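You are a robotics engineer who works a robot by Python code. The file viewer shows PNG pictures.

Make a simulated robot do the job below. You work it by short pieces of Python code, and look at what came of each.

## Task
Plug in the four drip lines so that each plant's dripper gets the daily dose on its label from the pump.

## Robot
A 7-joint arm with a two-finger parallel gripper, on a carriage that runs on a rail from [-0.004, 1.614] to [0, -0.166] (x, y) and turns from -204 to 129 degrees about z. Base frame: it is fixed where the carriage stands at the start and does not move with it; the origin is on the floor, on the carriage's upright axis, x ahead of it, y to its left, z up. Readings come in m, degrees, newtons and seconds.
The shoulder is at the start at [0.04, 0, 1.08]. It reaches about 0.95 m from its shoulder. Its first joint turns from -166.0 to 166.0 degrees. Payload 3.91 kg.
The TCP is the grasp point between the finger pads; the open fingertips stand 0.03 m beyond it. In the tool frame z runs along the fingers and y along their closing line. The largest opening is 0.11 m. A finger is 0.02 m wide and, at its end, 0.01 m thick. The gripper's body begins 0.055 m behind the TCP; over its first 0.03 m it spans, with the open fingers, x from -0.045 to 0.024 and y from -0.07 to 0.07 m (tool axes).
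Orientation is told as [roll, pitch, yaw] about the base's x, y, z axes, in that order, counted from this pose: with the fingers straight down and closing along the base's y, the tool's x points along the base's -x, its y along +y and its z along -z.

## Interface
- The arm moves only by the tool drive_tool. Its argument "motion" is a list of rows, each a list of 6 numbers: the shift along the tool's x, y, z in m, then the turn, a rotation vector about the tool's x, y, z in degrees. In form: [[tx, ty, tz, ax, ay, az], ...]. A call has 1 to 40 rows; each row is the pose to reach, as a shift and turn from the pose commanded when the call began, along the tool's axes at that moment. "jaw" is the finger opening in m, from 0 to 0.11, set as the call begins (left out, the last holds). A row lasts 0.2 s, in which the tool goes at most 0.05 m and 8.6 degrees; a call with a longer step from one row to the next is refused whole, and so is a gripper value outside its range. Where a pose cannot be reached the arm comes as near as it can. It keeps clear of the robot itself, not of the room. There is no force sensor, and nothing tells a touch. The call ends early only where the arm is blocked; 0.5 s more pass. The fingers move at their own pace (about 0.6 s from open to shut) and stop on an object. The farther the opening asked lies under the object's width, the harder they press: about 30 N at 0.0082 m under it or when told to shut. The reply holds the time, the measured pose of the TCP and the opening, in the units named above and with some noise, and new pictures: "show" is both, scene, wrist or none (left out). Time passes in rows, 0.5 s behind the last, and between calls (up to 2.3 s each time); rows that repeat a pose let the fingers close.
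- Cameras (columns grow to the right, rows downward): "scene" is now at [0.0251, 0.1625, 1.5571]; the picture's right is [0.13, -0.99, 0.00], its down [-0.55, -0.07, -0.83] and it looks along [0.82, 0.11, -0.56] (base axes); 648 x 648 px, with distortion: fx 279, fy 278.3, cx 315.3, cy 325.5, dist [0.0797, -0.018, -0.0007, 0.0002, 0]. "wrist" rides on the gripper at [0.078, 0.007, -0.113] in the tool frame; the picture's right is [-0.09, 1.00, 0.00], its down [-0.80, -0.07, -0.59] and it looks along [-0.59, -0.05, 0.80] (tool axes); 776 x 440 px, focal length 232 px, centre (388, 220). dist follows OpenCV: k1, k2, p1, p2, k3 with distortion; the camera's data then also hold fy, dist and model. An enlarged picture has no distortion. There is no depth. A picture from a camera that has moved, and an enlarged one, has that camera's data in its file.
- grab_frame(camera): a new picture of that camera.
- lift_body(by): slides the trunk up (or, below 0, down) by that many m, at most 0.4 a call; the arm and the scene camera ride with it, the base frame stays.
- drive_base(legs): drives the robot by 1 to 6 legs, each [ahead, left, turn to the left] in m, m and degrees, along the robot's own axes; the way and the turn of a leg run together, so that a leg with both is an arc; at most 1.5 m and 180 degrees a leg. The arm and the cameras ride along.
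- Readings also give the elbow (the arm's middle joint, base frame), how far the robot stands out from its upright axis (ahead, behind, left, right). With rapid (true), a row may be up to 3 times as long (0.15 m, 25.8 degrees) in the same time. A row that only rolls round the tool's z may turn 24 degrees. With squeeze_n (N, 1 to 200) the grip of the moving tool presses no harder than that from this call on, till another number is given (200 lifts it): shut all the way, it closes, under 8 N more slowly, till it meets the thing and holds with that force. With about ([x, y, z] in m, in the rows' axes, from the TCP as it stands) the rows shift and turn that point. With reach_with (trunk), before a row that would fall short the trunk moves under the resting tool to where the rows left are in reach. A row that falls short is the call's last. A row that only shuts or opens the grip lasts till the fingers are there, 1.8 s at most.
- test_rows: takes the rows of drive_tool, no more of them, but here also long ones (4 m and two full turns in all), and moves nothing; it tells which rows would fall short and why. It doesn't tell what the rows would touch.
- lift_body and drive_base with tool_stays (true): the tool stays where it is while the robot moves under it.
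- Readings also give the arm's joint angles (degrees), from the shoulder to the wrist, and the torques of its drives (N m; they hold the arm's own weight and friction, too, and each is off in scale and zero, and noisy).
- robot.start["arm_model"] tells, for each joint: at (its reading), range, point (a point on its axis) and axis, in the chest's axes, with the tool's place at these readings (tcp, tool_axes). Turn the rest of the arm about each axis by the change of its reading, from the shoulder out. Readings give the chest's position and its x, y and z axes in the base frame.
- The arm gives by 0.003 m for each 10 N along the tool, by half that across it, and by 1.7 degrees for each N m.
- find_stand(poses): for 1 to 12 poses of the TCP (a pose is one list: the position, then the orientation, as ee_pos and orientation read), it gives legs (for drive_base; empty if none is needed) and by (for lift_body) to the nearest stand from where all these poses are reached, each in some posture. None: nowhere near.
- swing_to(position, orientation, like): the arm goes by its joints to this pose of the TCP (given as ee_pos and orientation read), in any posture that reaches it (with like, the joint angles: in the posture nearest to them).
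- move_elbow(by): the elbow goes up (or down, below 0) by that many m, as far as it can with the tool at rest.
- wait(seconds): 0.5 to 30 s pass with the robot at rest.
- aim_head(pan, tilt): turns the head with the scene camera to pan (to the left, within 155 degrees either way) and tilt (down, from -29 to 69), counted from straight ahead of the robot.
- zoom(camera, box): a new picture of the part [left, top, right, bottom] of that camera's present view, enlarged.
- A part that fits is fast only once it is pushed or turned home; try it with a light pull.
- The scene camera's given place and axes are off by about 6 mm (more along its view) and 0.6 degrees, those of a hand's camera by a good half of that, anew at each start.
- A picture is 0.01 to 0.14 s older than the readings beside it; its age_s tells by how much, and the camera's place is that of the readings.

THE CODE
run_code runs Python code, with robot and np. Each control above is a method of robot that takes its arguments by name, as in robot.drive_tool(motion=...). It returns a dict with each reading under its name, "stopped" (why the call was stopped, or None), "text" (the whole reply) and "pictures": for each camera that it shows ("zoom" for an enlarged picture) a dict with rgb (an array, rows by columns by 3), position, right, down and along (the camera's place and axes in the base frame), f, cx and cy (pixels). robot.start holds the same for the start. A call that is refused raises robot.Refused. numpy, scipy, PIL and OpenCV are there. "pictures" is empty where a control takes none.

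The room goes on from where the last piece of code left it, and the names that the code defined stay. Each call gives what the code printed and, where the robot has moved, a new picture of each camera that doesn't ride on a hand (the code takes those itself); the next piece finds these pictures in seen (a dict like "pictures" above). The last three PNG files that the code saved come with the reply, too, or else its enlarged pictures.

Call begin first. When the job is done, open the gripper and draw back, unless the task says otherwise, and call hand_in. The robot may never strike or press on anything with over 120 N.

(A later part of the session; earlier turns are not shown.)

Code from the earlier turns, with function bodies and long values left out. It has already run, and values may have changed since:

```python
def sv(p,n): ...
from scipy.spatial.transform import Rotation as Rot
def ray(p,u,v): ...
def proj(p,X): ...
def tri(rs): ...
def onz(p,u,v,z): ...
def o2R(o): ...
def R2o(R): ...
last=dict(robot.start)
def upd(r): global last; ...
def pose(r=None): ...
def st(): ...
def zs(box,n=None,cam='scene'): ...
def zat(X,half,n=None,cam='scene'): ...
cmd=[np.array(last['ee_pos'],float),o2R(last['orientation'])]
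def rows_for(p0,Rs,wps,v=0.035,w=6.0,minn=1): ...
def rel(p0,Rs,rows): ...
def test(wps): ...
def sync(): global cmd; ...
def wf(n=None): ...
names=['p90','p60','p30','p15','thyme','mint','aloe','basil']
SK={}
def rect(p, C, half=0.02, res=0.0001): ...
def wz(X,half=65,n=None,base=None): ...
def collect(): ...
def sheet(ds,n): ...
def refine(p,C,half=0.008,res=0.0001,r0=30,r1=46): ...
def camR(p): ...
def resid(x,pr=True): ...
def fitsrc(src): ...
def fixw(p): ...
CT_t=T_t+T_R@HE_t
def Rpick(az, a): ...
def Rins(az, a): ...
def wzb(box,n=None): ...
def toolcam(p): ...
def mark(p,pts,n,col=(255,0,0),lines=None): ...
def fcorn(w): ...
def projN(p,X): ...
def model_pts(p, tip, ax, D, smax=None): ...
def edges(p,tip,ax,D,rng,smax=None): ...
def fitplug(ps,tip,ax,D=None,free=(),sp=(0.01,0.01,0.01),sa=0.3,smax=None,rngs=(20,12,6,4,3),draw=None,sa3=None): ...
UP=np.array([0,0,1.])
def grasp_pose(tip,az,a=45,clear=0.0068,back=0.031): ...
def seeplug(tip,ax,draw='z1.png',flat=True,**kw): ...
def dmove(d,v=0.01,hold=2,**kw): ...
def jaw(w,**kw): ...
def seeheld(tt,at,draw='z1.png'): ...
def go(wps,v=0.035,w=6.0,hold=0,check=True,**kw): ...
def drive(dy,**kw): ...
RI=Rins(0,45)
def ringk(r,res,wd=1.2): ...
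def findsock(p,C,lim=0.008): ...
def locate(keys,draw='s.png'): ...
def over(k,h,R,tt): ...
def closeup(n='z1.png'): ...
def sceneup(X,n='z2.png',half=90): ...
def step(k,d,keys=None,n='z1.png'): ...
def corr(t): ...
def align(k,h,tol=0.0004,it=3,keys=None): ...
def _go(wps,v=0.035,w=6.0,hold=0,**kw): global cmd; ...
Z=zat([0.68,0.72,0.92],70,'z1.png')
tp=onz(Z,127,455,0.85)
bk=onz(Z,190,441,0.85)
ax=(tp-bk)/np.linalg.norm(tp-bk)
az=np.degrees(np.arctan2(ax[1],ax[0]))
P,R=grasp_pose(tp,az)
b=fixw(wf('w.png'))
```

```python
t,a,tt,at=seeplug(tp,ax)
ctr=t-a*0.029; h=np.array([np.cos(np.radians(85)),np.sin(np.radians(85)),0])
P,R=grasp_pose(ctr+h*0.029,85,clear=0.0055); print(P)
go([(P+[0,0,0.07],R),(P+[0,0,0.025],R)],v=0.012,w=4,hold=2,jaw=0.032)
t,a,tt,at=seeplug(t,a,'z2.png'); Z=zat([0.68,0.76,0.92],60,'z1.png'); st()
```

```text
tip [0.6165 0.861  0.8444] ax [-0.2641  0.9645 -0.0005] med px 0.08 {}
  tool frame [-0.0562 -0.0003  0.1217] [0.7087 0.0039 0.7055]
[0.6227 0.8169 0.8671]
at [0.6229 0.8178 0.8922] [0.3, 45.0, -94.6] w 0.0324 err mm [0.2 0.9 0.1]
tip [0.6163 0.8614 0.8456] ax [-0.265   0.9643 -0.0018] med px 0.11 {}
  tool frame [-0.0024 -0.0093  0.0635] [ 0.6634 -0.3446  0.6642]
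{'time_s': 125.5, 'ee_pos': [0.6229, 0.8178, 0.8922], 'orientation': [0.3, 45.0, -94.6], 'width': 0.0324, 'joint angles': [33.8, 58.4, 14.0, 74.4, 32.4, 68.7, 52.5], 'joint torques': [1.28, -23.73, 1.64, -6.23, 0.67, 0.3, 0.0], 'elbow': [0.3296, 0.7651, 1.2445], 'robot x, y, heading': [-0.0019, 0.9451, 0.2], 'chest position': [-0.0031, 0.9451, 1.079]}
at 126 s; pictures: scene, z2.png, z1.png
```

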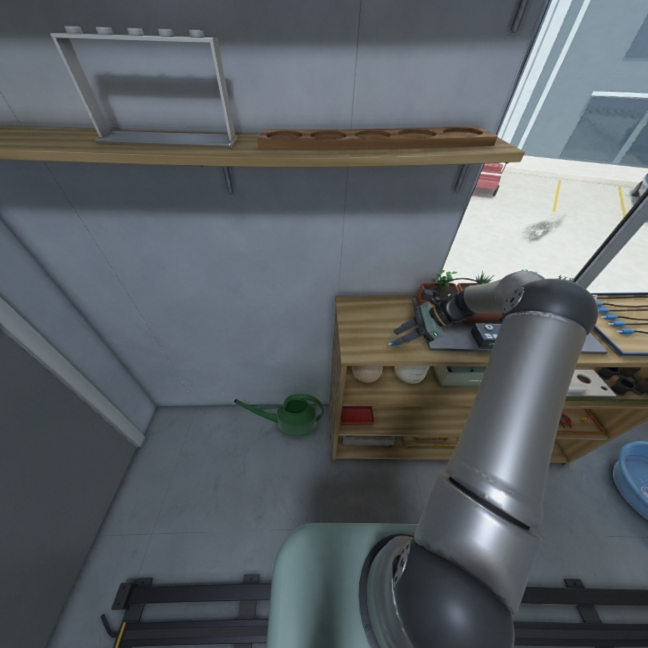

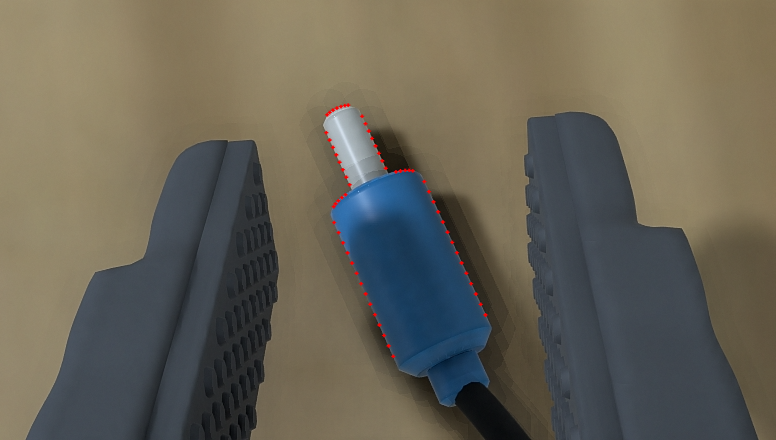

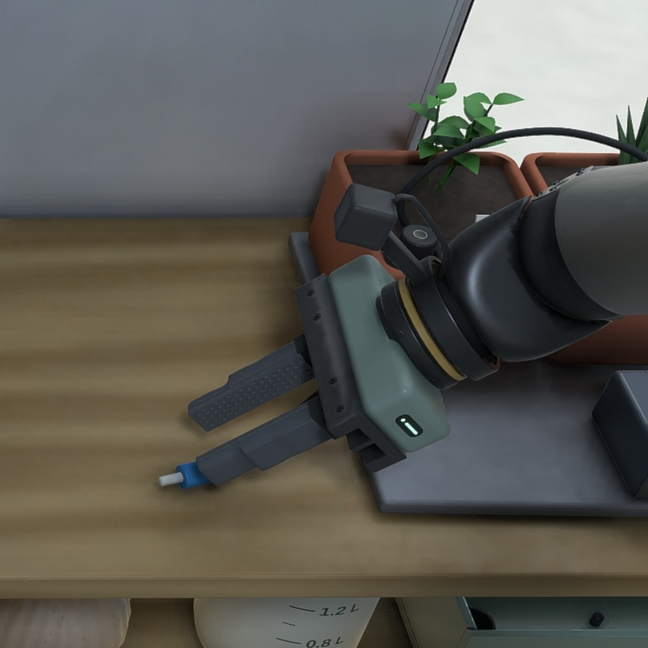

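```python
def togo(tt,at,clear=0.006,back=0.031,a=45):
    # shift of the tool (world) that brings the seen plug to its place in the fingers
    s,c=np.sin(np.radians(a)),np.cos(np.radians(a)); up=np.array([s,0,-c])
    want=np.array([-0.01,0,0.03])+up*clear+np.array([c,0,s])*0.002
    return cmd[1]@((tt-at*(back-0.002))-want)
d=togo(tt,at,clear=0.0055); print(d)
dmove(d,v=0.006); print(last['joint torques'])
t,a,tt,at=seeplug(t,a,'z1.png')
jaw(0.0,squeeze_n=8); upd(robot.wait(seconds=0.6)); print(last['width'])
wzb([320,140,450,214],'z2.png');
```

```text
[ 0.0007 -0.0002 -0.0238]
at [0.6224 0.8179 0.8694] [0.3, 45.0, -94.6] w 0.0324 err mm [-1.   1.2  1. ]
[1.27, -24.19, 1.67, -6.16, 0.67, 0.32, 0.01]
tip [0.6162 0.8609 0.8468] ax [-0.2641  0.9645 -0.003 ] med px 0.14 {}
  tool frame [ 0.0145 -0.0097  0.0463] [ 0.6633 -0.3431  0.6651]
width 0.0147 [0.6225, 0.8178, 0.8696]
0.0141
at 129 s; pictures: scene, z1.png, z2.png
```

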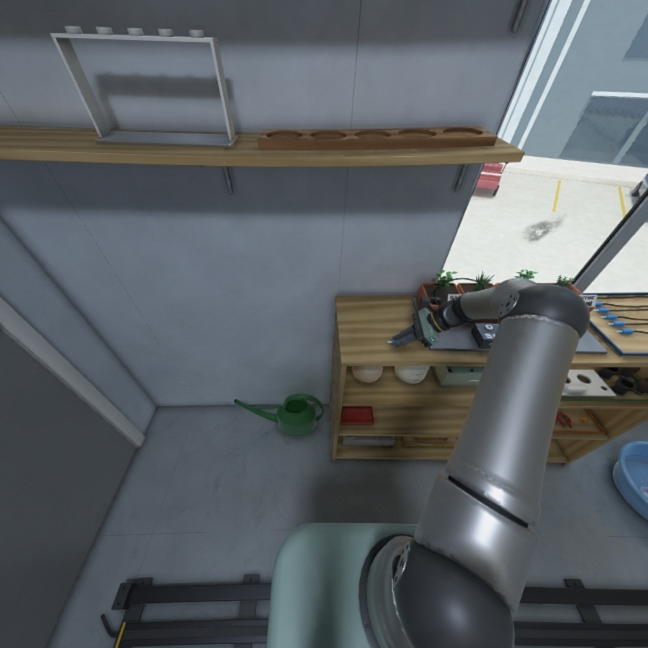

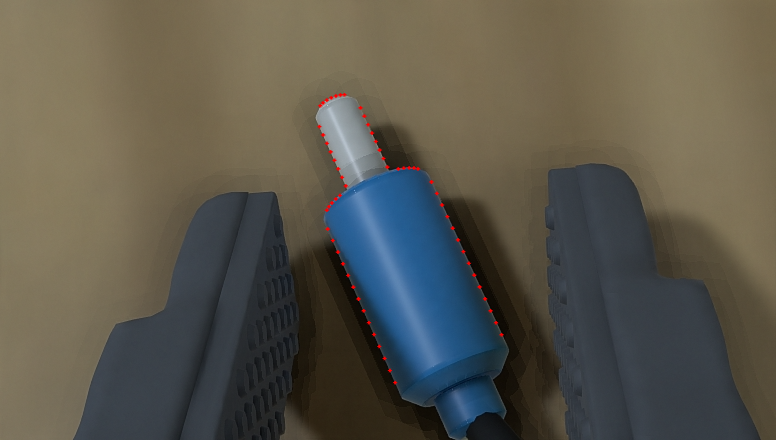

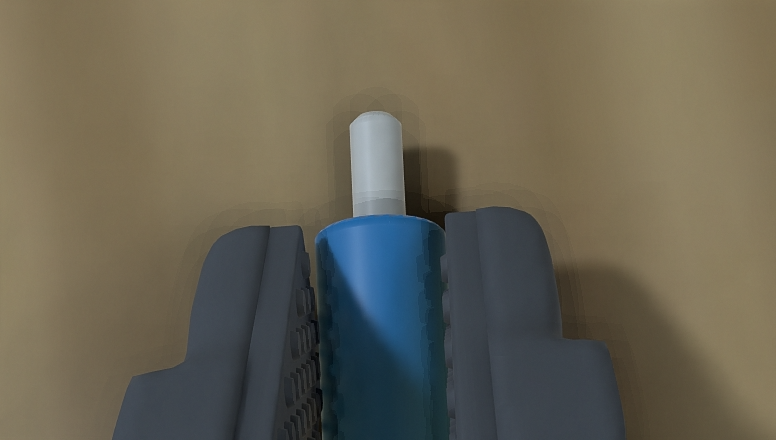

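```python
jaw(0.025,squeeze_n=200)
t,a,tt,at=seeplug(ctr+h*0.029+[0,0,0.002],h,'z1.png')
d=togo(tt,at,clear=0.0062,back=0.0315); print(d)
dmove(d,v=0.006,check=False)
t,a,tt,at=seeplug(t,a,'z1.png'); print(togo(tt,at,clear=0.0062,back=0.0315), last['joint torques'])
```

```text
width 0.0252 [0.6224, 0.8178, 0.8696]
tip [0.6266 0.8593 0.8465] ax [ 0.0581  0.9983 -0.001 ] med px 0.13 {}
  tool frame [0.0136 0.0005 0.0463] [ 0.7065 -0.0324  0.707 ]
[ 0.0012 -0.0034 -0.001 ]
at [0.6236 0.814  0.8684] [0.3, 45.1, -95.0] w 0.0252 err mm [-1.   0.7  1.1]
tip [0.6283 0.8586 0.8463] ax [ 0.0523  0.9986 -0.0023] med px 0.07 {}
  tool frame [0.0167 0.0007 0.0478] [ 0.7045 -0.0383  0.7086]
[ 0.0018 -0.0002  0.0002] [1.56, -23.35, 1.2, -6.51, 0.45, 0.23, -0.02]
at 130 s; pictures: scene, z1.png
```

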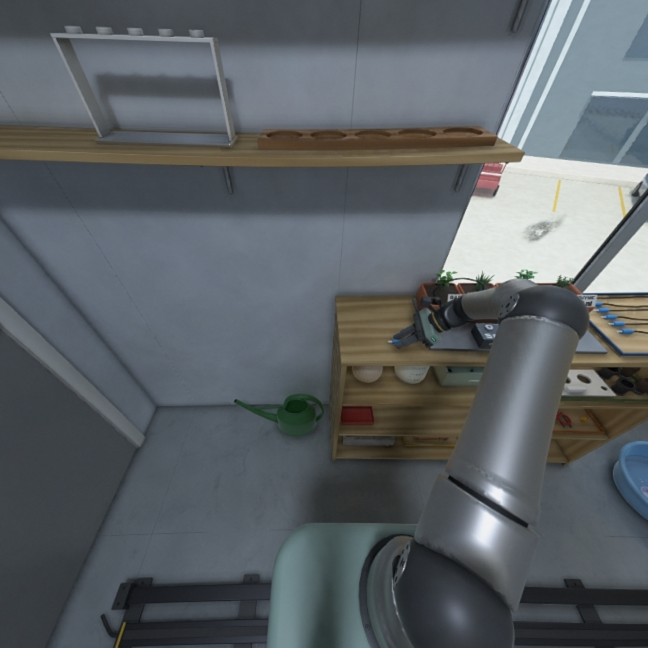

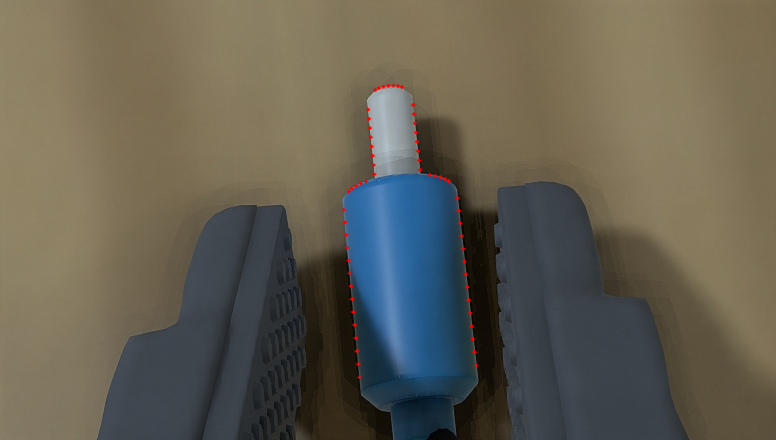

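```python
def grabfit(tt,at):
    jaw(0.0)
    a0=np.array([at[0],0.005,at[2]]); a0/=np.linalg.norm(a0)
    t0=np.array([tt[0],0.0004,tt[2]])
    t2,a2=seeheld(t0,a0)
    # keep the depth of the free view, take the bearing of the held view
    d=(t2-CT_t)/np.linalg.norm(t2-CT_t); s=np.array([a0[2],0,-a0[0]]); k=((t0-CT_t)@s)/(d@s)
    raw=CT_t+d*k; print('raw tip',raw,'held fit',t2); return raw,np.array([a0[0],a2[1],a0[2]])
ht_raw,ha=grabfit(tt,at); ht=corr(ht_raw)
go([(cmd[0]+[0,0,0.03],cmd[1]),([0.58,0.80,1.02],cmd[1]),([0.50,0.76,1.13],Rpick(50,15))],v=0.015,w=4,hold=2)
Z=zat([0.64,0.68,1.0],70,'z2.png'); st()
```

```text
width 0.0133 [0.6241, 0.8127, 0.8678]
tip [ 0.0169 -0.0004  0.0481] ax [ 0.6782 -0.0198  0.7346] med px 0.1 {}
  lean 47.29 side -1.14
raw tip [ 0.0169 -0.0004  0.048 ] held fit [ 0.0169 -0.0004  0.0481]
at [0.4995 0.7603 1.1312] [-0.1, 15.0, -129.9] w 0.0137 err mm [-0.5  0.3  1.2]
{'time_s': 136.9, 'ee_pos': [0.4995, 0.7603, 1.1312], 'orientation': [-0.1, 15.0, -129.9], 'width': 0.0137, 'joint angles': [27.5, 15.6, -0.6, 97.4, 16.6, 64.9, 95.1], 'joint torques': [1.47, -14.4, -0.86, -8.47, 0.45, -0.07, -0.05], 'elbow': [0.158, 0.8821, 1.433], 'robot x, y, heading': [-0.0019, 0.9451, 0.2], 'chest position': [-0.003, 0.9451, 1.079]}
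at 137 s; pictures: scene, z1.png, z2.png
```

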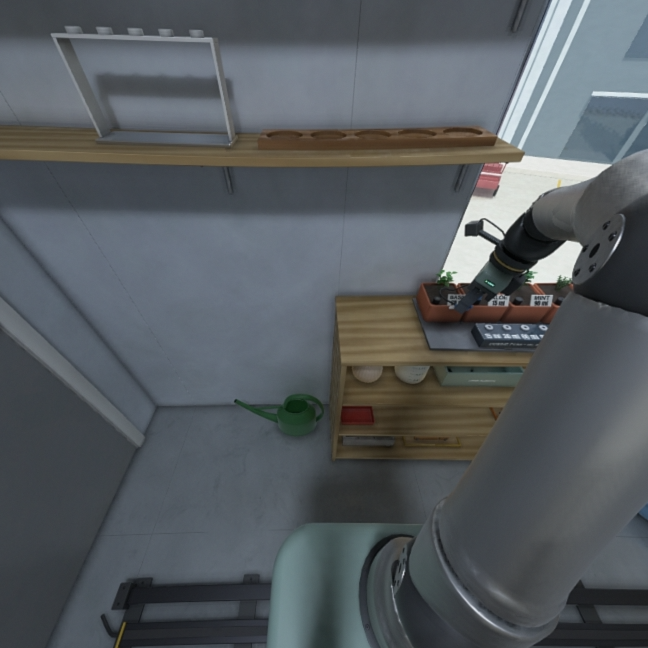

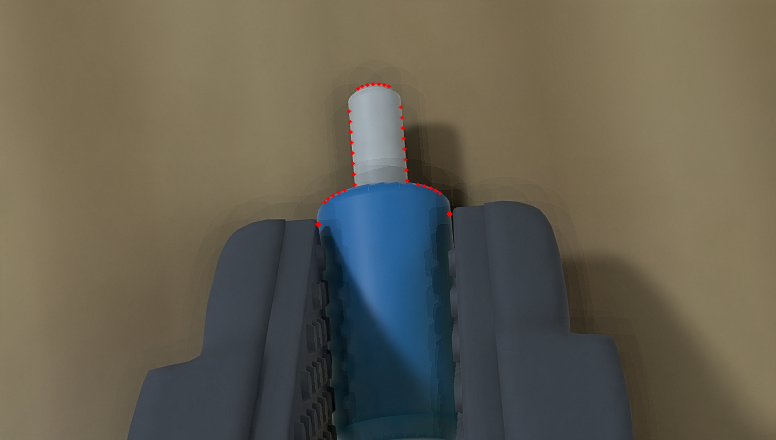

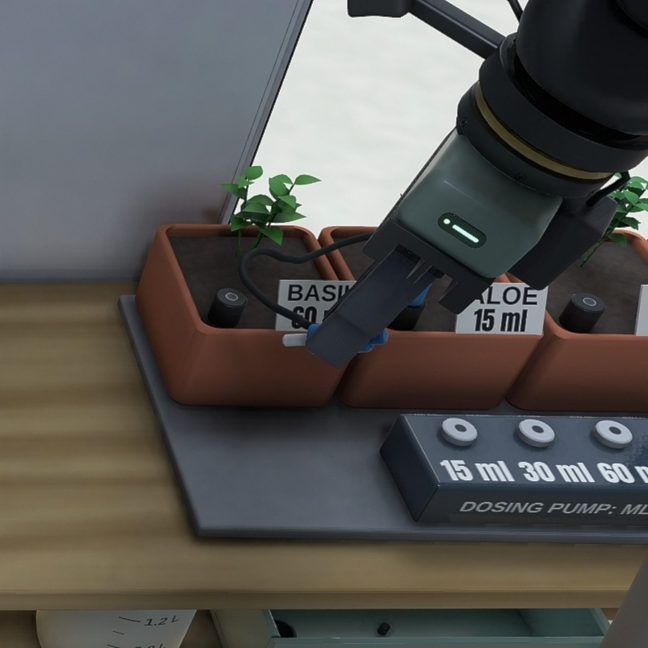

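```python
go([([0.50,0.72,1.08],RI)],v=0.015,w=4,hold=2)
Z=zat([0.64,0.66,0.98],60,'z1.png')
go([([0.55,0.66,1.00],RI)],v=0.012,w=4,hold=2)
Z=zat([0.64,0.64,0.95],60,'z2.png'); p=wf('w.png')
```

```text
at [0.4999 0.7202 1.08  ] [0.3, -45.0, -0.4] w 0.0135 err mm [-0.1  0.2  0. ]
at [0.5505 0.6602 1.    ] [0.4, -45.0, -0.3] w 0.0135 err mm [0.5 0.2 0. ]
at 147 s; pictures: scene, z1.png, z2.png, w.png
```

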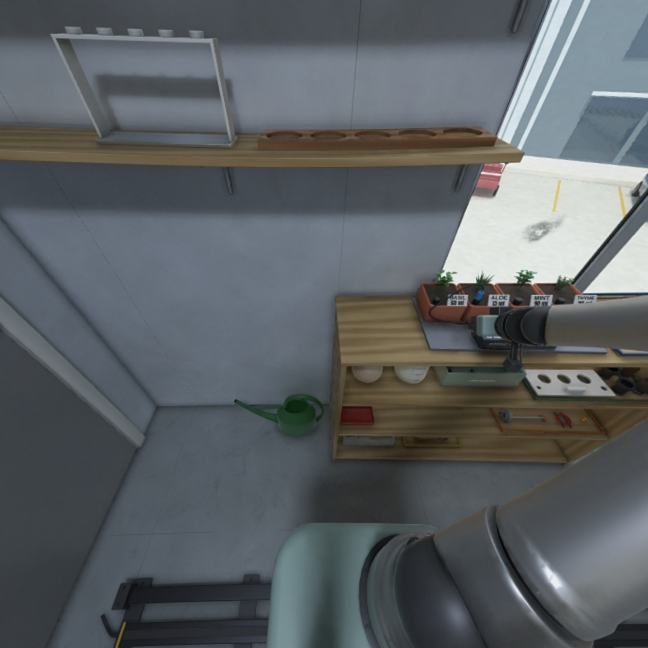

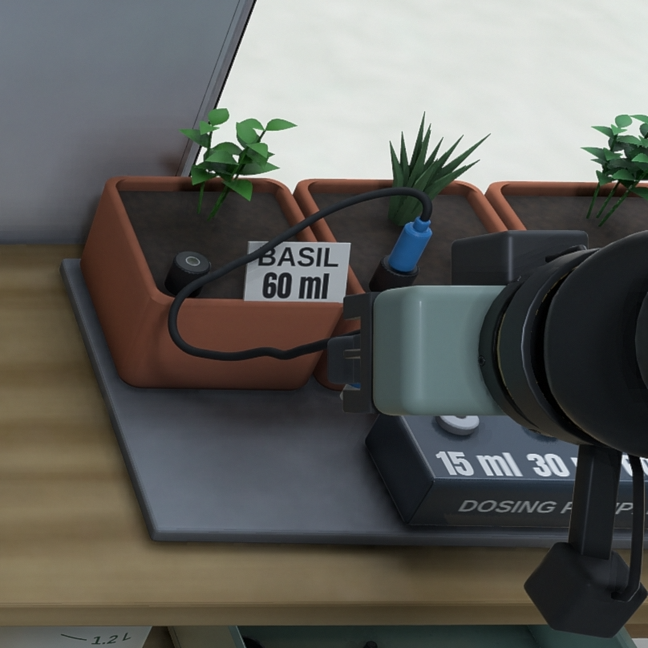

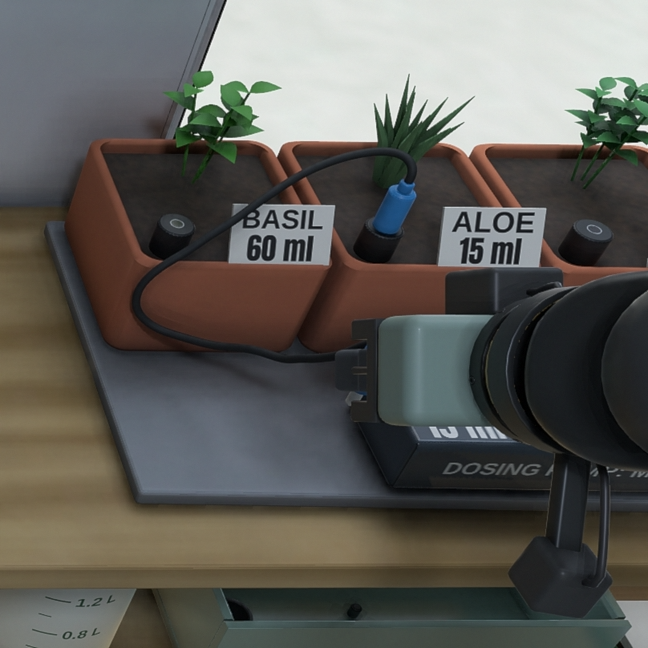

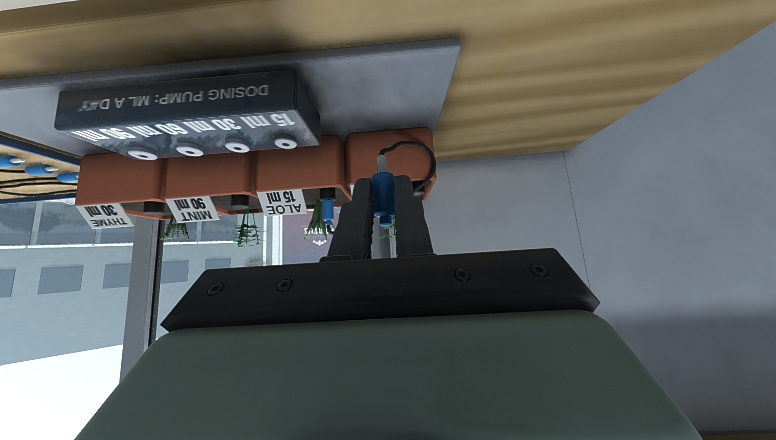

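```python
PORTS=names[:4]; DRIPS=names[4:]
def Rfor(ha,az=0):
    R=Rins(az,45); p=R@ha; p/=np.linalg.norm(p); v=np.cross(p,-UP); return Rot.from_rotvec(v).as_matrix()@R
RJ=Rfor(ha); print(R2o(RJ))
go([(over('p15',0.04,RJ,ht)+[-0.01,0.02,0],RJ),(over('p15',0.012,RJ,ht),RJ)],v=0.012,hold=3)
t2,a2=seeheld(ht_raw,ha,'z2.png')
e=align('p15',0.004,keys=PORTS); closeup();
```

```text
[  1.6008 -44.8234  -1.1303]
at [0.6251 0.5549 0.9551] [1.7, -44.9, -1.2] w 0.0135 err mm [0.  0.3 0.8]
tip [0.0171 0.0002 0.048 ] ax [ 0.6806 -0.0015  0.7326] med px 0.13 {}
  lean 47.11 side -0.09
locate: res {'p90': 0.1, 'p60': 0.1, 'p30': 0.0, 'p15': 0.0} TCP [0.6244 0.5548 0.9539] vs read mm [-0.7 -0.1 -1.2] rot [ 0.06  0.05 -0.03]
   e mm [-0.68  0.24  7.53] pin [ 0.0001  0.0023 -1.0002]
at [0.6245 0.5554 0.9473] [1.7, -44.9, -1.3] w 0.0135 err mm [-1.3  1.   0.5]
locate: res {'p90': 0.1, 'p60': 0.1, 'p30': 0.0, 'p15': 0.1} TCP [0.6247 0.5546 0.9468] vs read mm [ 0.2 -0.8 -0.5] rot [-0.03  0.04  0.03]
   e mm [-0.34  0.11  0.45] pin [ 0.0011  0.0021 -1.0002]
at 151 s; pictures: scene, z2.png, s.png, z1.png
```

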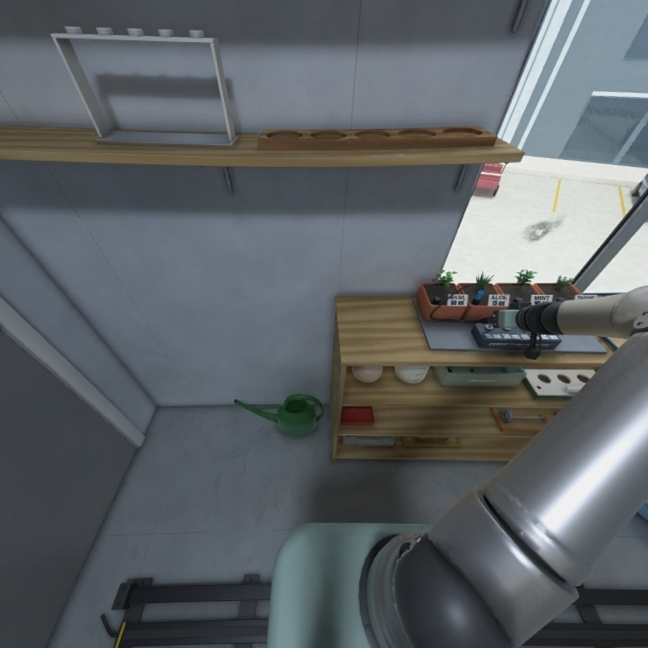

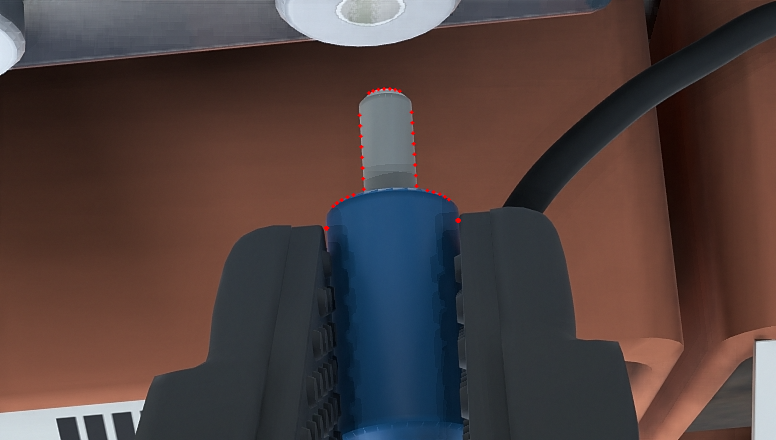

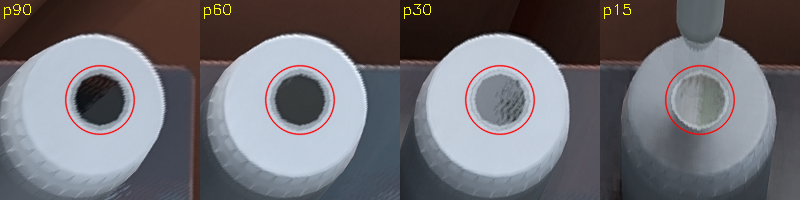

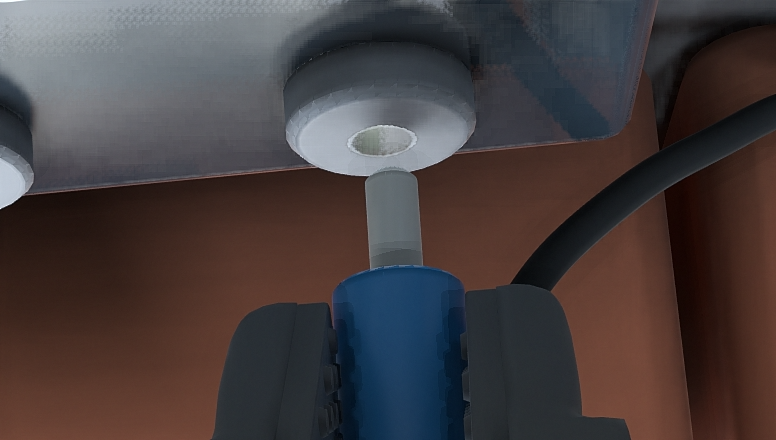

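```python
ht_raw=t2+0.0004*(t2-CT_t)/np.linalg.norm(t2-CT_t); ha=a2.copy(); ht=corr(ht_raw); RJ=Rfor(ha)
go([(over('p15',0.004,RJ,ht),RJ)],hold=3,check=False)
e=align('p15',0.004,keys=PORTS,tol=0.0003)
step('p15',[-e[0],-e[1],-0.0075-e[2]],keys=PORTS[:3]);
```

```text
at [0.6247 0.5544 0.9493] [0.4, -42.9, -0.2] w 0.0135 err mm [-1.7 -0.5  2.1]
locate: res {'p90': 0.1, 'p60': 0.2, 'p30': 0.2, 'p15': 0.1} TCP [0.6254 0.5549 0.9478] vs read mm [ 0.7  0.5 -1.5] rot [ 0.01  0.03 -0.07]
   e mm [-1.06  0.14  0.59] pin [-0.0002  0.003  -1.    ]
at [0.6261 0.555  0.9466] [0.4, -42.9, -0.5] w 0.0135 err mm [-1.4  0.3 -0. ]
locate: res {'p90': 0.1, 'p60': 0.2, 'p30': 0.2, 'p15': 0.0} TCP [0.6264 0.5549 0.9465] vs read mm [ 0.3 -0.1 -0.1] rot [-0.03  0.    0.05]
   e mm [-0.04  0.17 -0.71] pin [ 0.001   0.0031 -1.    ]
at [0.6259 0.5556 0.9404] [0.4, -43.0, -0.3] w 0.0135 err mm [-1.6  1.   0.6]
locate: res {'p90': 0.1, 'p60': 0.2, 'p30': 0.1} TCP [0.6263 0.5548 0.9403] vs read mm [ 0.4 -0.8 -0.1] rot [-0.07 -0.    0.01]
tip-socket mm [-0.   0.  -2.8] tq [1.11, -21.57, 1.94, -6.84, 0.31, -0.18, 0.0]
at 154 s; pictures: scene, s.png, z1.png
```

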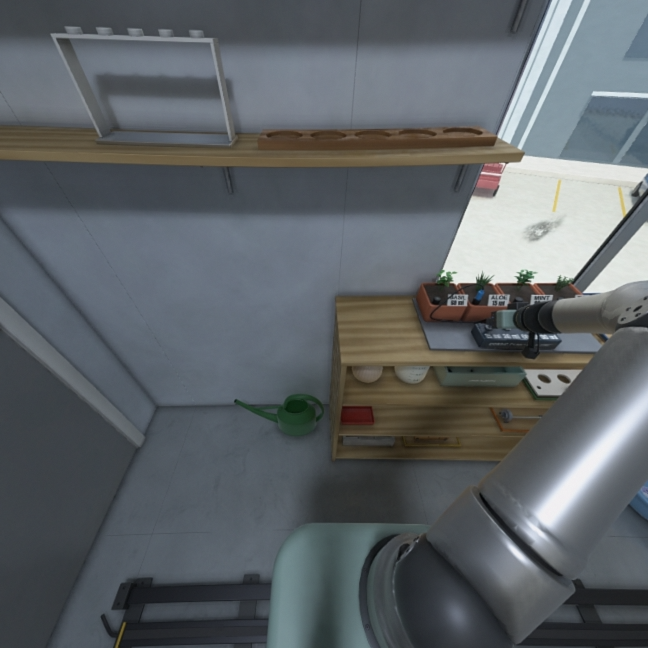

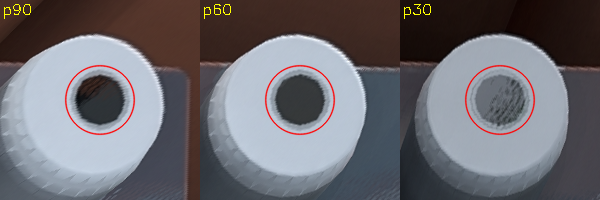

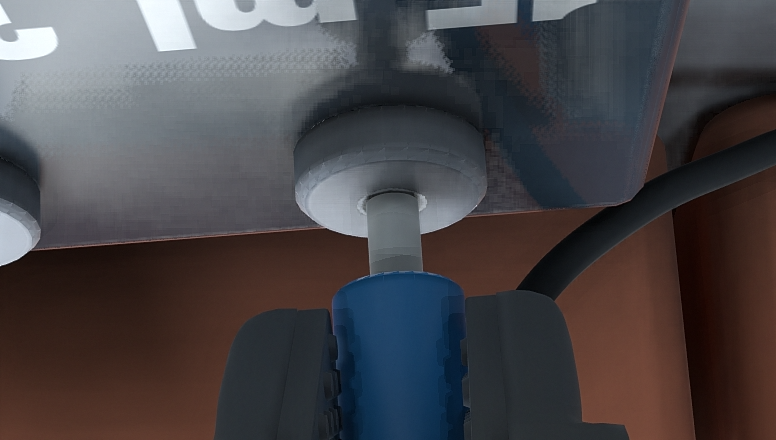

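```python
def home(k,keys,first=0.009):
    Pt,Rt=step(k,[0,0,-first],keys=keys)
    prev=(Pt+Rt@ht-SK[k])[2]
    for i in range(5):
        Pt,Rt=step(k,[0,0,-0.003],keys=keys); z=(Pt+Rt@ht-SK[k])[2]; lag=Pt[2]-cmd[0][2]
        print('   lag',round(lag*1000,1))
        if z<-0.013 and prev-z<0.0006 and lag>0.005: break
        if lag>0.011: print('too stiff'); break
        prev=z
    return z,lag
z,lag=home('p15',PORTS[:3])
step('p15',[0,0,lag+0.002],keys=PORTS[:3],n='z2.png');
```

```text
at [0.626  0.5548 0.9355] [0.4, -43.2, -0.4] w 0.0135 err mm [-1.5  0.2  4.7]
locate: res {'p90': 0.1, 'p60': 0.1, 'p30': 0.1} TCP [0.626  0.5548 0.9344] vs read mm [ 0.   0.  -1.1] rot [-0.02  0.03 -0.  ]
tip-socket mm [-0.1  0.1 -8.7] tq [1.13, -18.09, 1.23, -4.82, -0.01, -0.15, -0.01]
at [0.6263 0.5542 0.9338] [0.5, -43.3, -0.3] w 0.0135 err mm [-1.2 -0.4  6. ]
locate: res {'p90': 0.3, 'p60': 0.5, 'p30': 0.2} TCP [0.6259 0.5548 0.933 ] vs read mm [-0.4  0.6 -0.8] rot [-0.07  0.01  0.  ]
tip-socket mm [ -0.2   0.1 -10.1] tq [0.46, -16.12, 0.94, -4.07, -0.09, -0.27, -0.01]
   lag 5.2
at [0.6264 0.555  0.9312] [0.4, -43.2, -0.4] w 0.0135 err mm [-1.1  0.4  6.4]
locate: res {'p90': 0.2, 'p60': 0.4, 'p30': 0.2} TCP [0.6264 0.5547 0.9291] vs read mm [-0.  -0.3 -2.1] rot [-0.03  0.05 -0.02]
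tip-socket mm [  0.1  -0.1 -14. ] tq [0.29, -17.46, 1.11, -4.81, 0.0, -0.2, 0.03]
   lag 4.3
at [0.6263 0.555  0.9308] [0.3, -43.2, -0.3] w 0.0135 err mm [-1.2  0.4  9. ]
locate: res {'p90': 0.2, 'p60': 0.3, 'p30': 0.2} TCP [0.6262 0.5548 0.9288] vs read mm [-0.1 -0.2 -2. ] rot [0.   0.04 0.01]
tip-socket mm [ -0.    0.  -14.3] tq [0.61, -13.63, 0.38, -2.9, -0.26, -0.32, 0.0]
   lag 7.0
at [0.6267 0.5549 0.9311] [0.4, -42.7, -0.5] w 0.0135 err mm [-0.8  0.3  0.3]
locate: res {'p90': 0.2, 'p60': 0.2, 'p30': 0.1} TCP [0.6266 0.5548 0.929 ] vs read mm [-0.1 -0.1 -2.1] rot [-0.    0.05  0.07]
tip-socket mm [ -0.    0.  -14.3] tq [0.3, -26.22, 2.92, -9.48, 0.55, -0.07, 0.05]
at 160 s; pictures: scene, z1.png, s.png, z2.png
```

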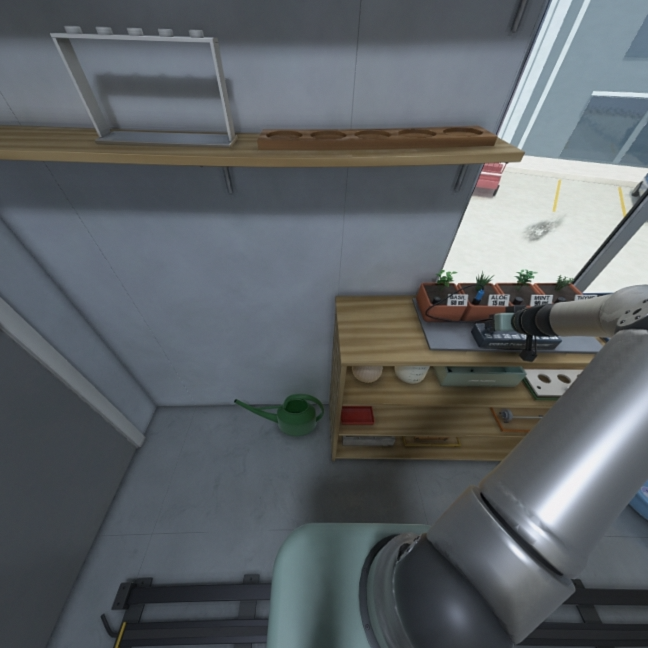

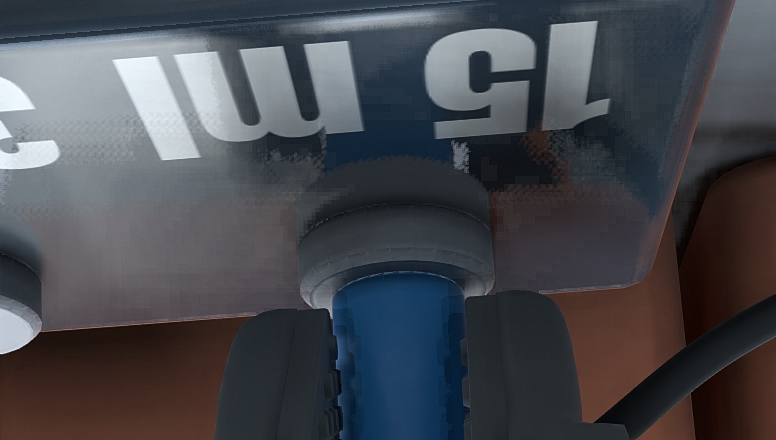

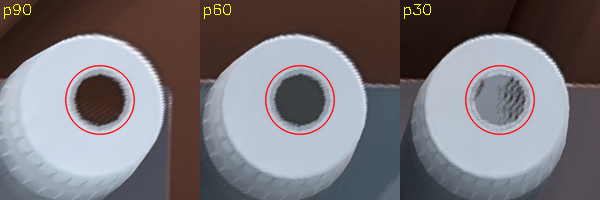

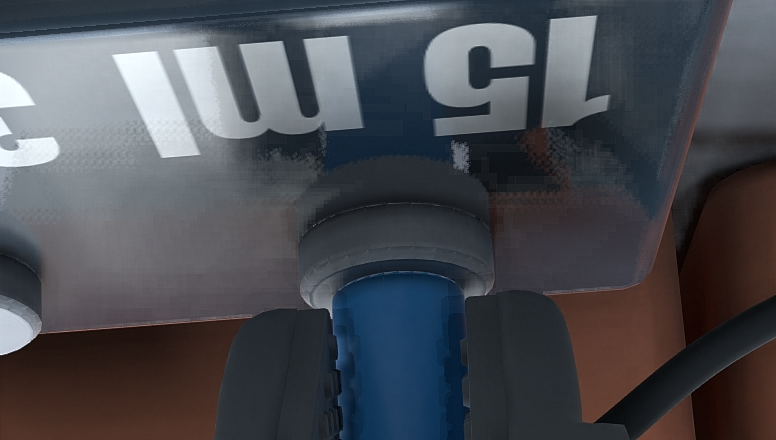

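```python
def release():
    dmove([0,0,-0.003],v=0.002,check=False); jaw(0.022)
    go([(cmd[0]-cmd[1][:,2]*0.03,cmd[1]),(cmd[0]-cmd[1][:,2]*0.06+cmd[1][:,2]*[-0.07,-0.07,0]+[0,0,0.01],cmd[1])],v=0.008,hold=2)
release(); p=wf('w.png')
go([([0.50,0.55,1.10],Rins(0,60))],hold=1)
drive(-0.65); upd(robot.aim_head(pan=0,tilt=45))
Z=zat([0.68,0.55,0.92],75,'z1.png'); Z2=zat([0.72,0.03,0.86],65,'z2.png')
```

```text
at [0.6266 0.555  0.931 ] [0.3, -43.1, -0.3] w 0.0135 err mm [-0.9  0.4  3.2]
width 0.0223 [0.6264, 0.555, 0.9283]
at [0.5381 0.5547 0.9821] [0.4, -43.1, -0.3] w 0.0223 err mm [-1.   0.3  0.3]
at [0.5008 0.5509 1.1017] [0.0, -30.0, -0.1] w 0.0223 err mm [0.8 0.9 1.7]
[-0.0027, 0.2924, 0.0] [0.5014, -0.1044, 1.1006]
at 171 s; pictures: scene, w.png, z1.png, z2.png
```

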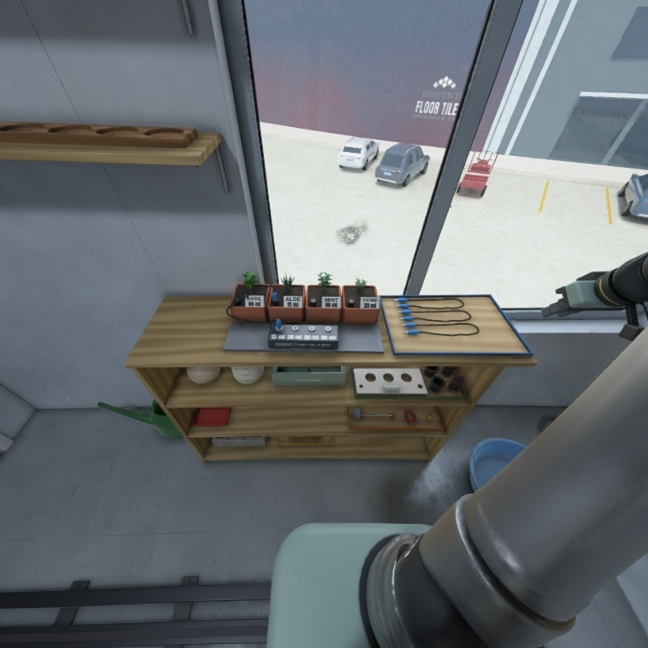

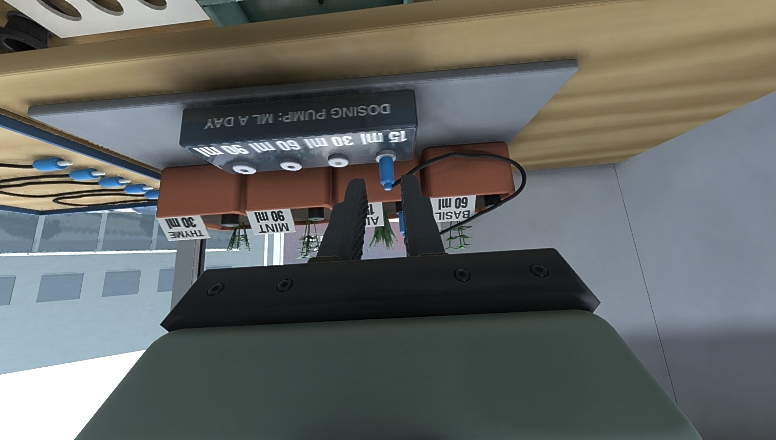

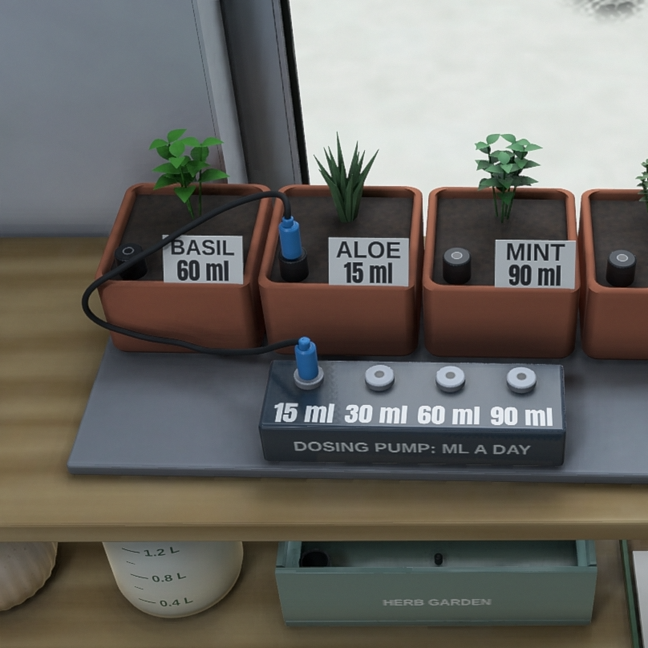

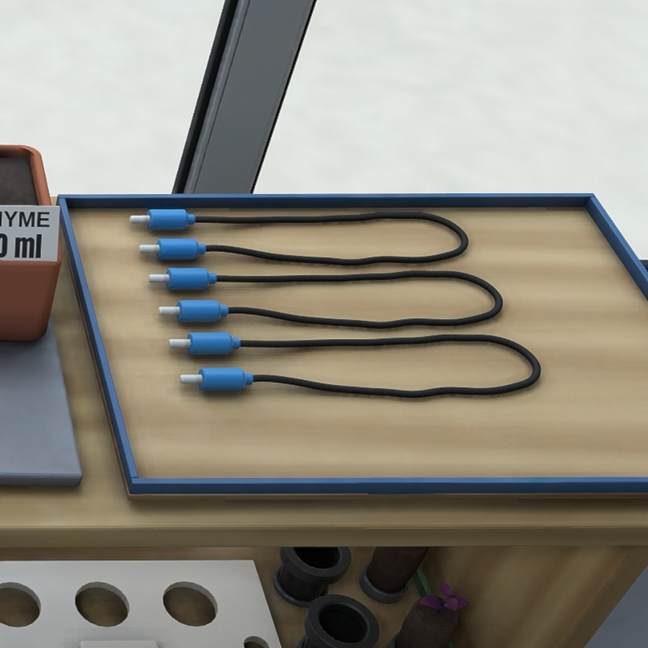

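```python
drive(-0.19)
def approach(tp,az,w=0.024,pre=[],a=45):
    ax=np.array([np.cos(np.radians(az)),np.sin(np.radians(az)),0])
    P,R=grasp_pose(tp,az,a=a,clear=0.0062,back=0.0315)
    go(pre+[(P+[0,0,0.07],R),(P+[0,0,0.02],R)],v=0.03,w=6,hold=3,jaw=w)
    return seeplug(tp,ax,'z1.png')
t,a,tt,at=approach([0.7003,0.146,0.852],90,pre=[([0.62,0.05,1.05],Rpick(60,15))]); st()
```

```text
[-0.0009, 0.104, -0.3] [0.5022, -0.2948, 1.0999]
at [0.7004 0.102  0.8949] [0.1, 44.8, -89.9] w 0.0236 err mm [0.1 1.6 0.8]
tip [0.7005 0.1465 0.8528] ax [-0.0006  1.     -0.0013] med px 0.09 {}
  tool frame [0.0019 0.0016 0.0608] [0.7085 0.0001 0.7057]
{'time_s': 179.9, 'ee_pos': [0.7004, 0.102, 0.8949], 'orientation': [0.1, 44.8, -89.9], 'width': 0.0236, 'joint angles': [13.4, 63.7, 2.3, 61.0, 43.8, 73.0, 57.5], 'joint torques': [0.97, -25.46, 0.29, -6.98, 0.77, 0.23, 0.02], 'elbow': [0.3878, 0.0202, 1.2155], 'robot x, y, heading': [-0.0008, 0.1013, -0.5], 'chest position': [-0.0018, 0.1038, 1.0772]}
at 180 s; pictures: scene, z1.png
```

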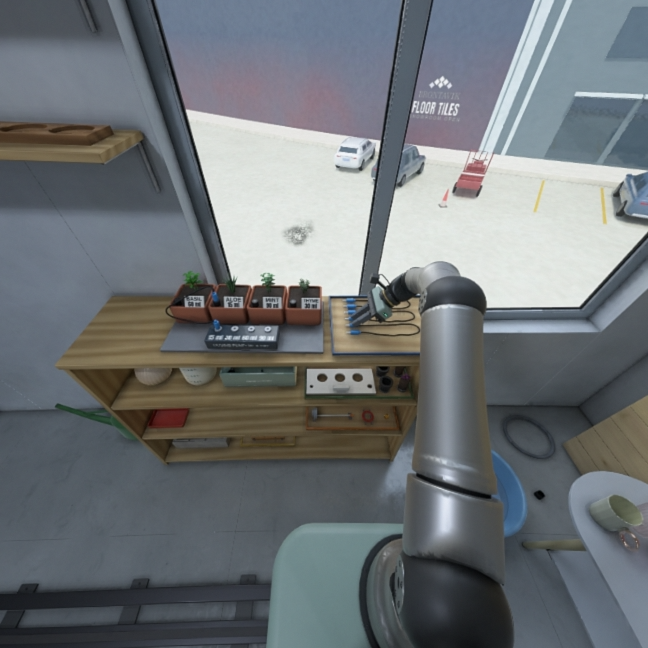

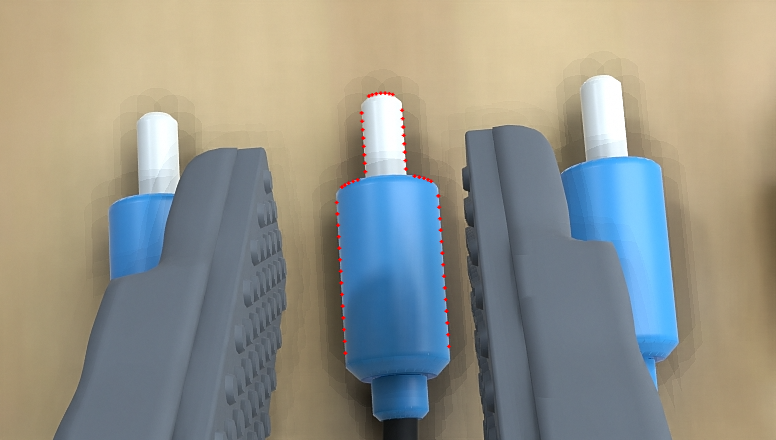

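```python
def finish_grasp(t,a,tt,at,lean=45):
    global ht,ha,ht_raw
    d=togo(tt,at,clear=0.0062,back=0.0315,a=lean); print('down',d)
    go([(cmd[0]+[d[0],d[1],d[2]*0.3],cmd[1]),(cmd[0]+d,cmd[1])],v=0.006,hold=3)
    t,a,tt,at=seeplug(t,a,'z2.png'); d=togo(tt,at,clear=0.0062,back=0.0315,a=lean); print('left',d,last['joint torques'])
    if np.abs(d).max()>0.0011:
        dmove(d,v=0.005,check=False); t,a,tt,at=seeplug(t,a,'z2.png'); print('left',togo(tt,at,clear=0.0062,back=0.0315,a=lean))
    ht_raw,ha=grabfit(tt,at); ht=corr(ht_raw)
finish_grasp(t,a,tt,at)
go([(cmd[0]+[0,0,0.04],cmd[1]),([0.66,0.08,1.03],cmd[1]),([0.60,0.08,1.22],Rpick(90,30))],v=0.02,w=4,hold=1)
drive(0.2,tool_stays=True)
Z=zat([0.62,0.05,1.0],100,'z3.png')
```

```text
down [ 0.0016 -0.0013 -0.0196]
at [0.7002 0.0997 0.8755] [0.1, 44.8, -89.9] w 0.0236 err mm [-1.7  0.6  1.1]
tip [0.7    0.1457 0.8524] ax [-0.0005  1.     -0.0027] med px 0.16 {}
  tool frame [ 0.0165 -0.0003  0.0484] [0.7075 0.0002 0.7067]
left [-0.0003  0.0002 -0.0005] [1.11, -25.66, 0.09, -7.06, 0.72, 0.35, 0.02]
width 0.0133 [0.7002, 0.0997, 0.8755]
tip [0.0166 0.0003 0.0492] ax [0.7222 0.0055 0.6917] med px 0.15 {}
  lean 43.77 side 0.32
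raw tip [0.0167 0.0004 0.0487] held fit [0.0166 0.0003 0.0492]
at [0.5992 0.0811 1.2201] [-0.3, 30.1, -90.0] w 0.0133 err mm [-0.8  1.1  0.1]
[-0.0003, 0.3009, -0.0] [0.6001, 0.0825, 1.2223]
at 191 s; pictures: scene, z2.png, z1.png, z3.png
```

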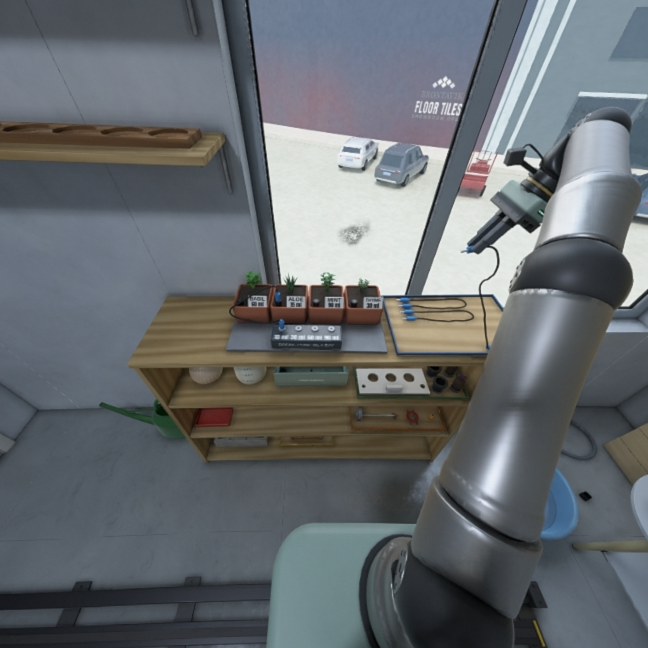

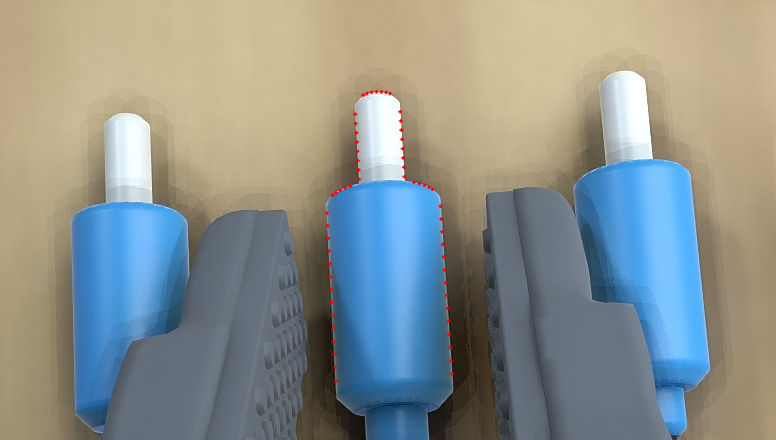

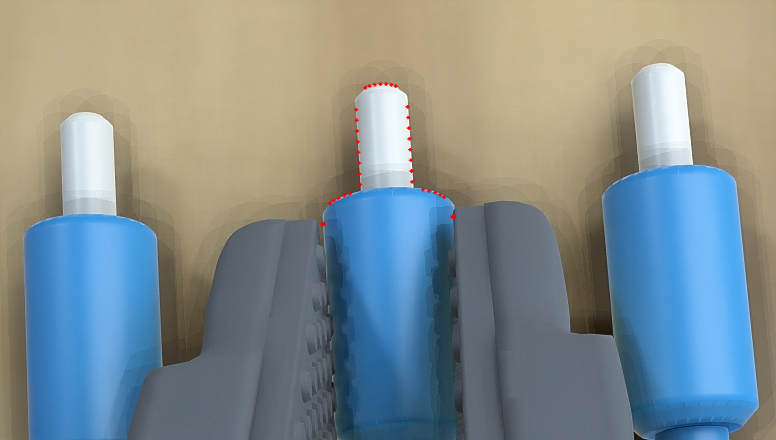

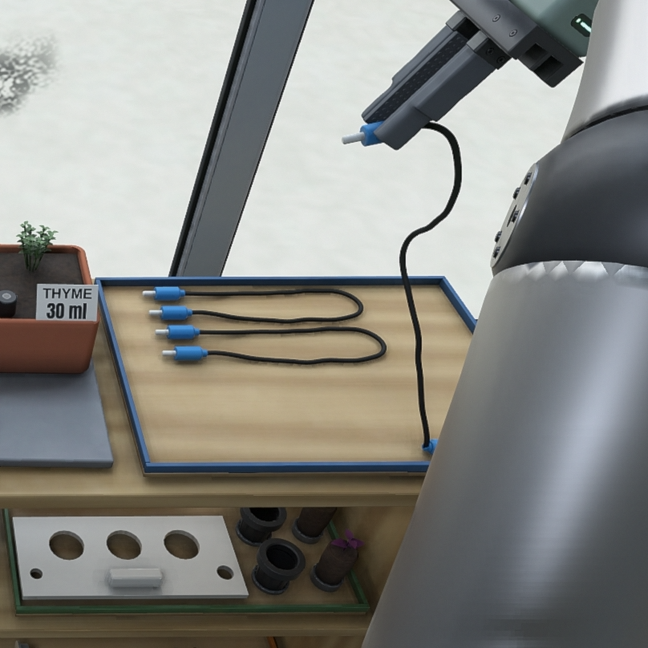

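```python
go([([0.58,0.08,1.31],Rpick(80,25)),([0.55,0.18,1.37],RI)],v=0.015,w=4,hold=8)
Z=zat([0.6,0.15,1.12],130,'z1.png')
```

```text
at [0.5477 0.1784 1.3685] [0.0, -45.0, 0.1] w 0.0134 err mm [-2.3 -1.6 -1.5]
at 203 s; pictures: scene, z1.png
```

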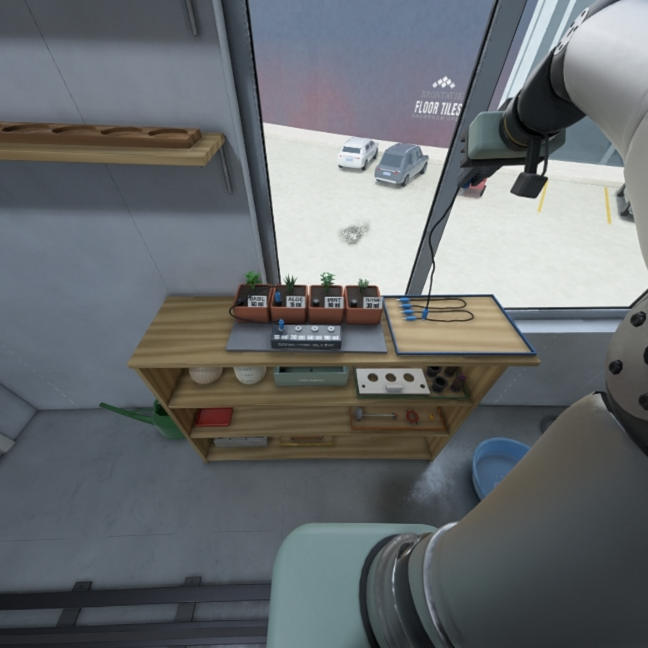

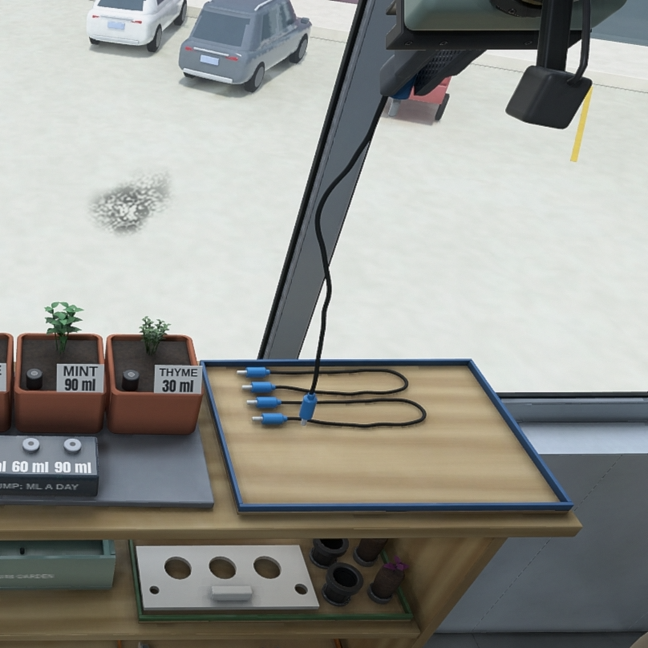

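```python
dmove([0,0,0.03],v=0.015)
drive(0.7); upd(robot.wait(seconds=2))
go([([0.575,0.965,1.31],RI)],v=0.012,hold=10)
Z=zat([0.6,0.92,1.0],90,'z1.png')
go([([0.575,0.96,1.26],RI),([0.575,0.91,1.22],RI),([0.575,0.84,1.16],RI),([0.60,0.76,1.10],RI)],v=0.01,hold=2)
Z=zat([0.64,0.82,0.96],80,'z2.png'); p=wf('w.png')
```

```text
at [0.5489 0.1804 1.398 ] [0.0, -45.0, 0.1] w 0.0134 err mm [-1.1  0.4 -2. ]
[-0.0026, 1.004, -0.1] [0.5465, 0.8822, 1.3991]
at [0.5764 0.964  1.309 ] [0.0, -45.0, 0.0] w 0.0134 err mm [ 1.4 -1.  -1. ]
at [0.5999 0.7591 1.0995] [0.0, -45.0, 0.1] w 0.0134 err mm [-0.1 -0.9 -0.5]
at 225 s; pictures: scene, z1.png, z2.png, w.png
```

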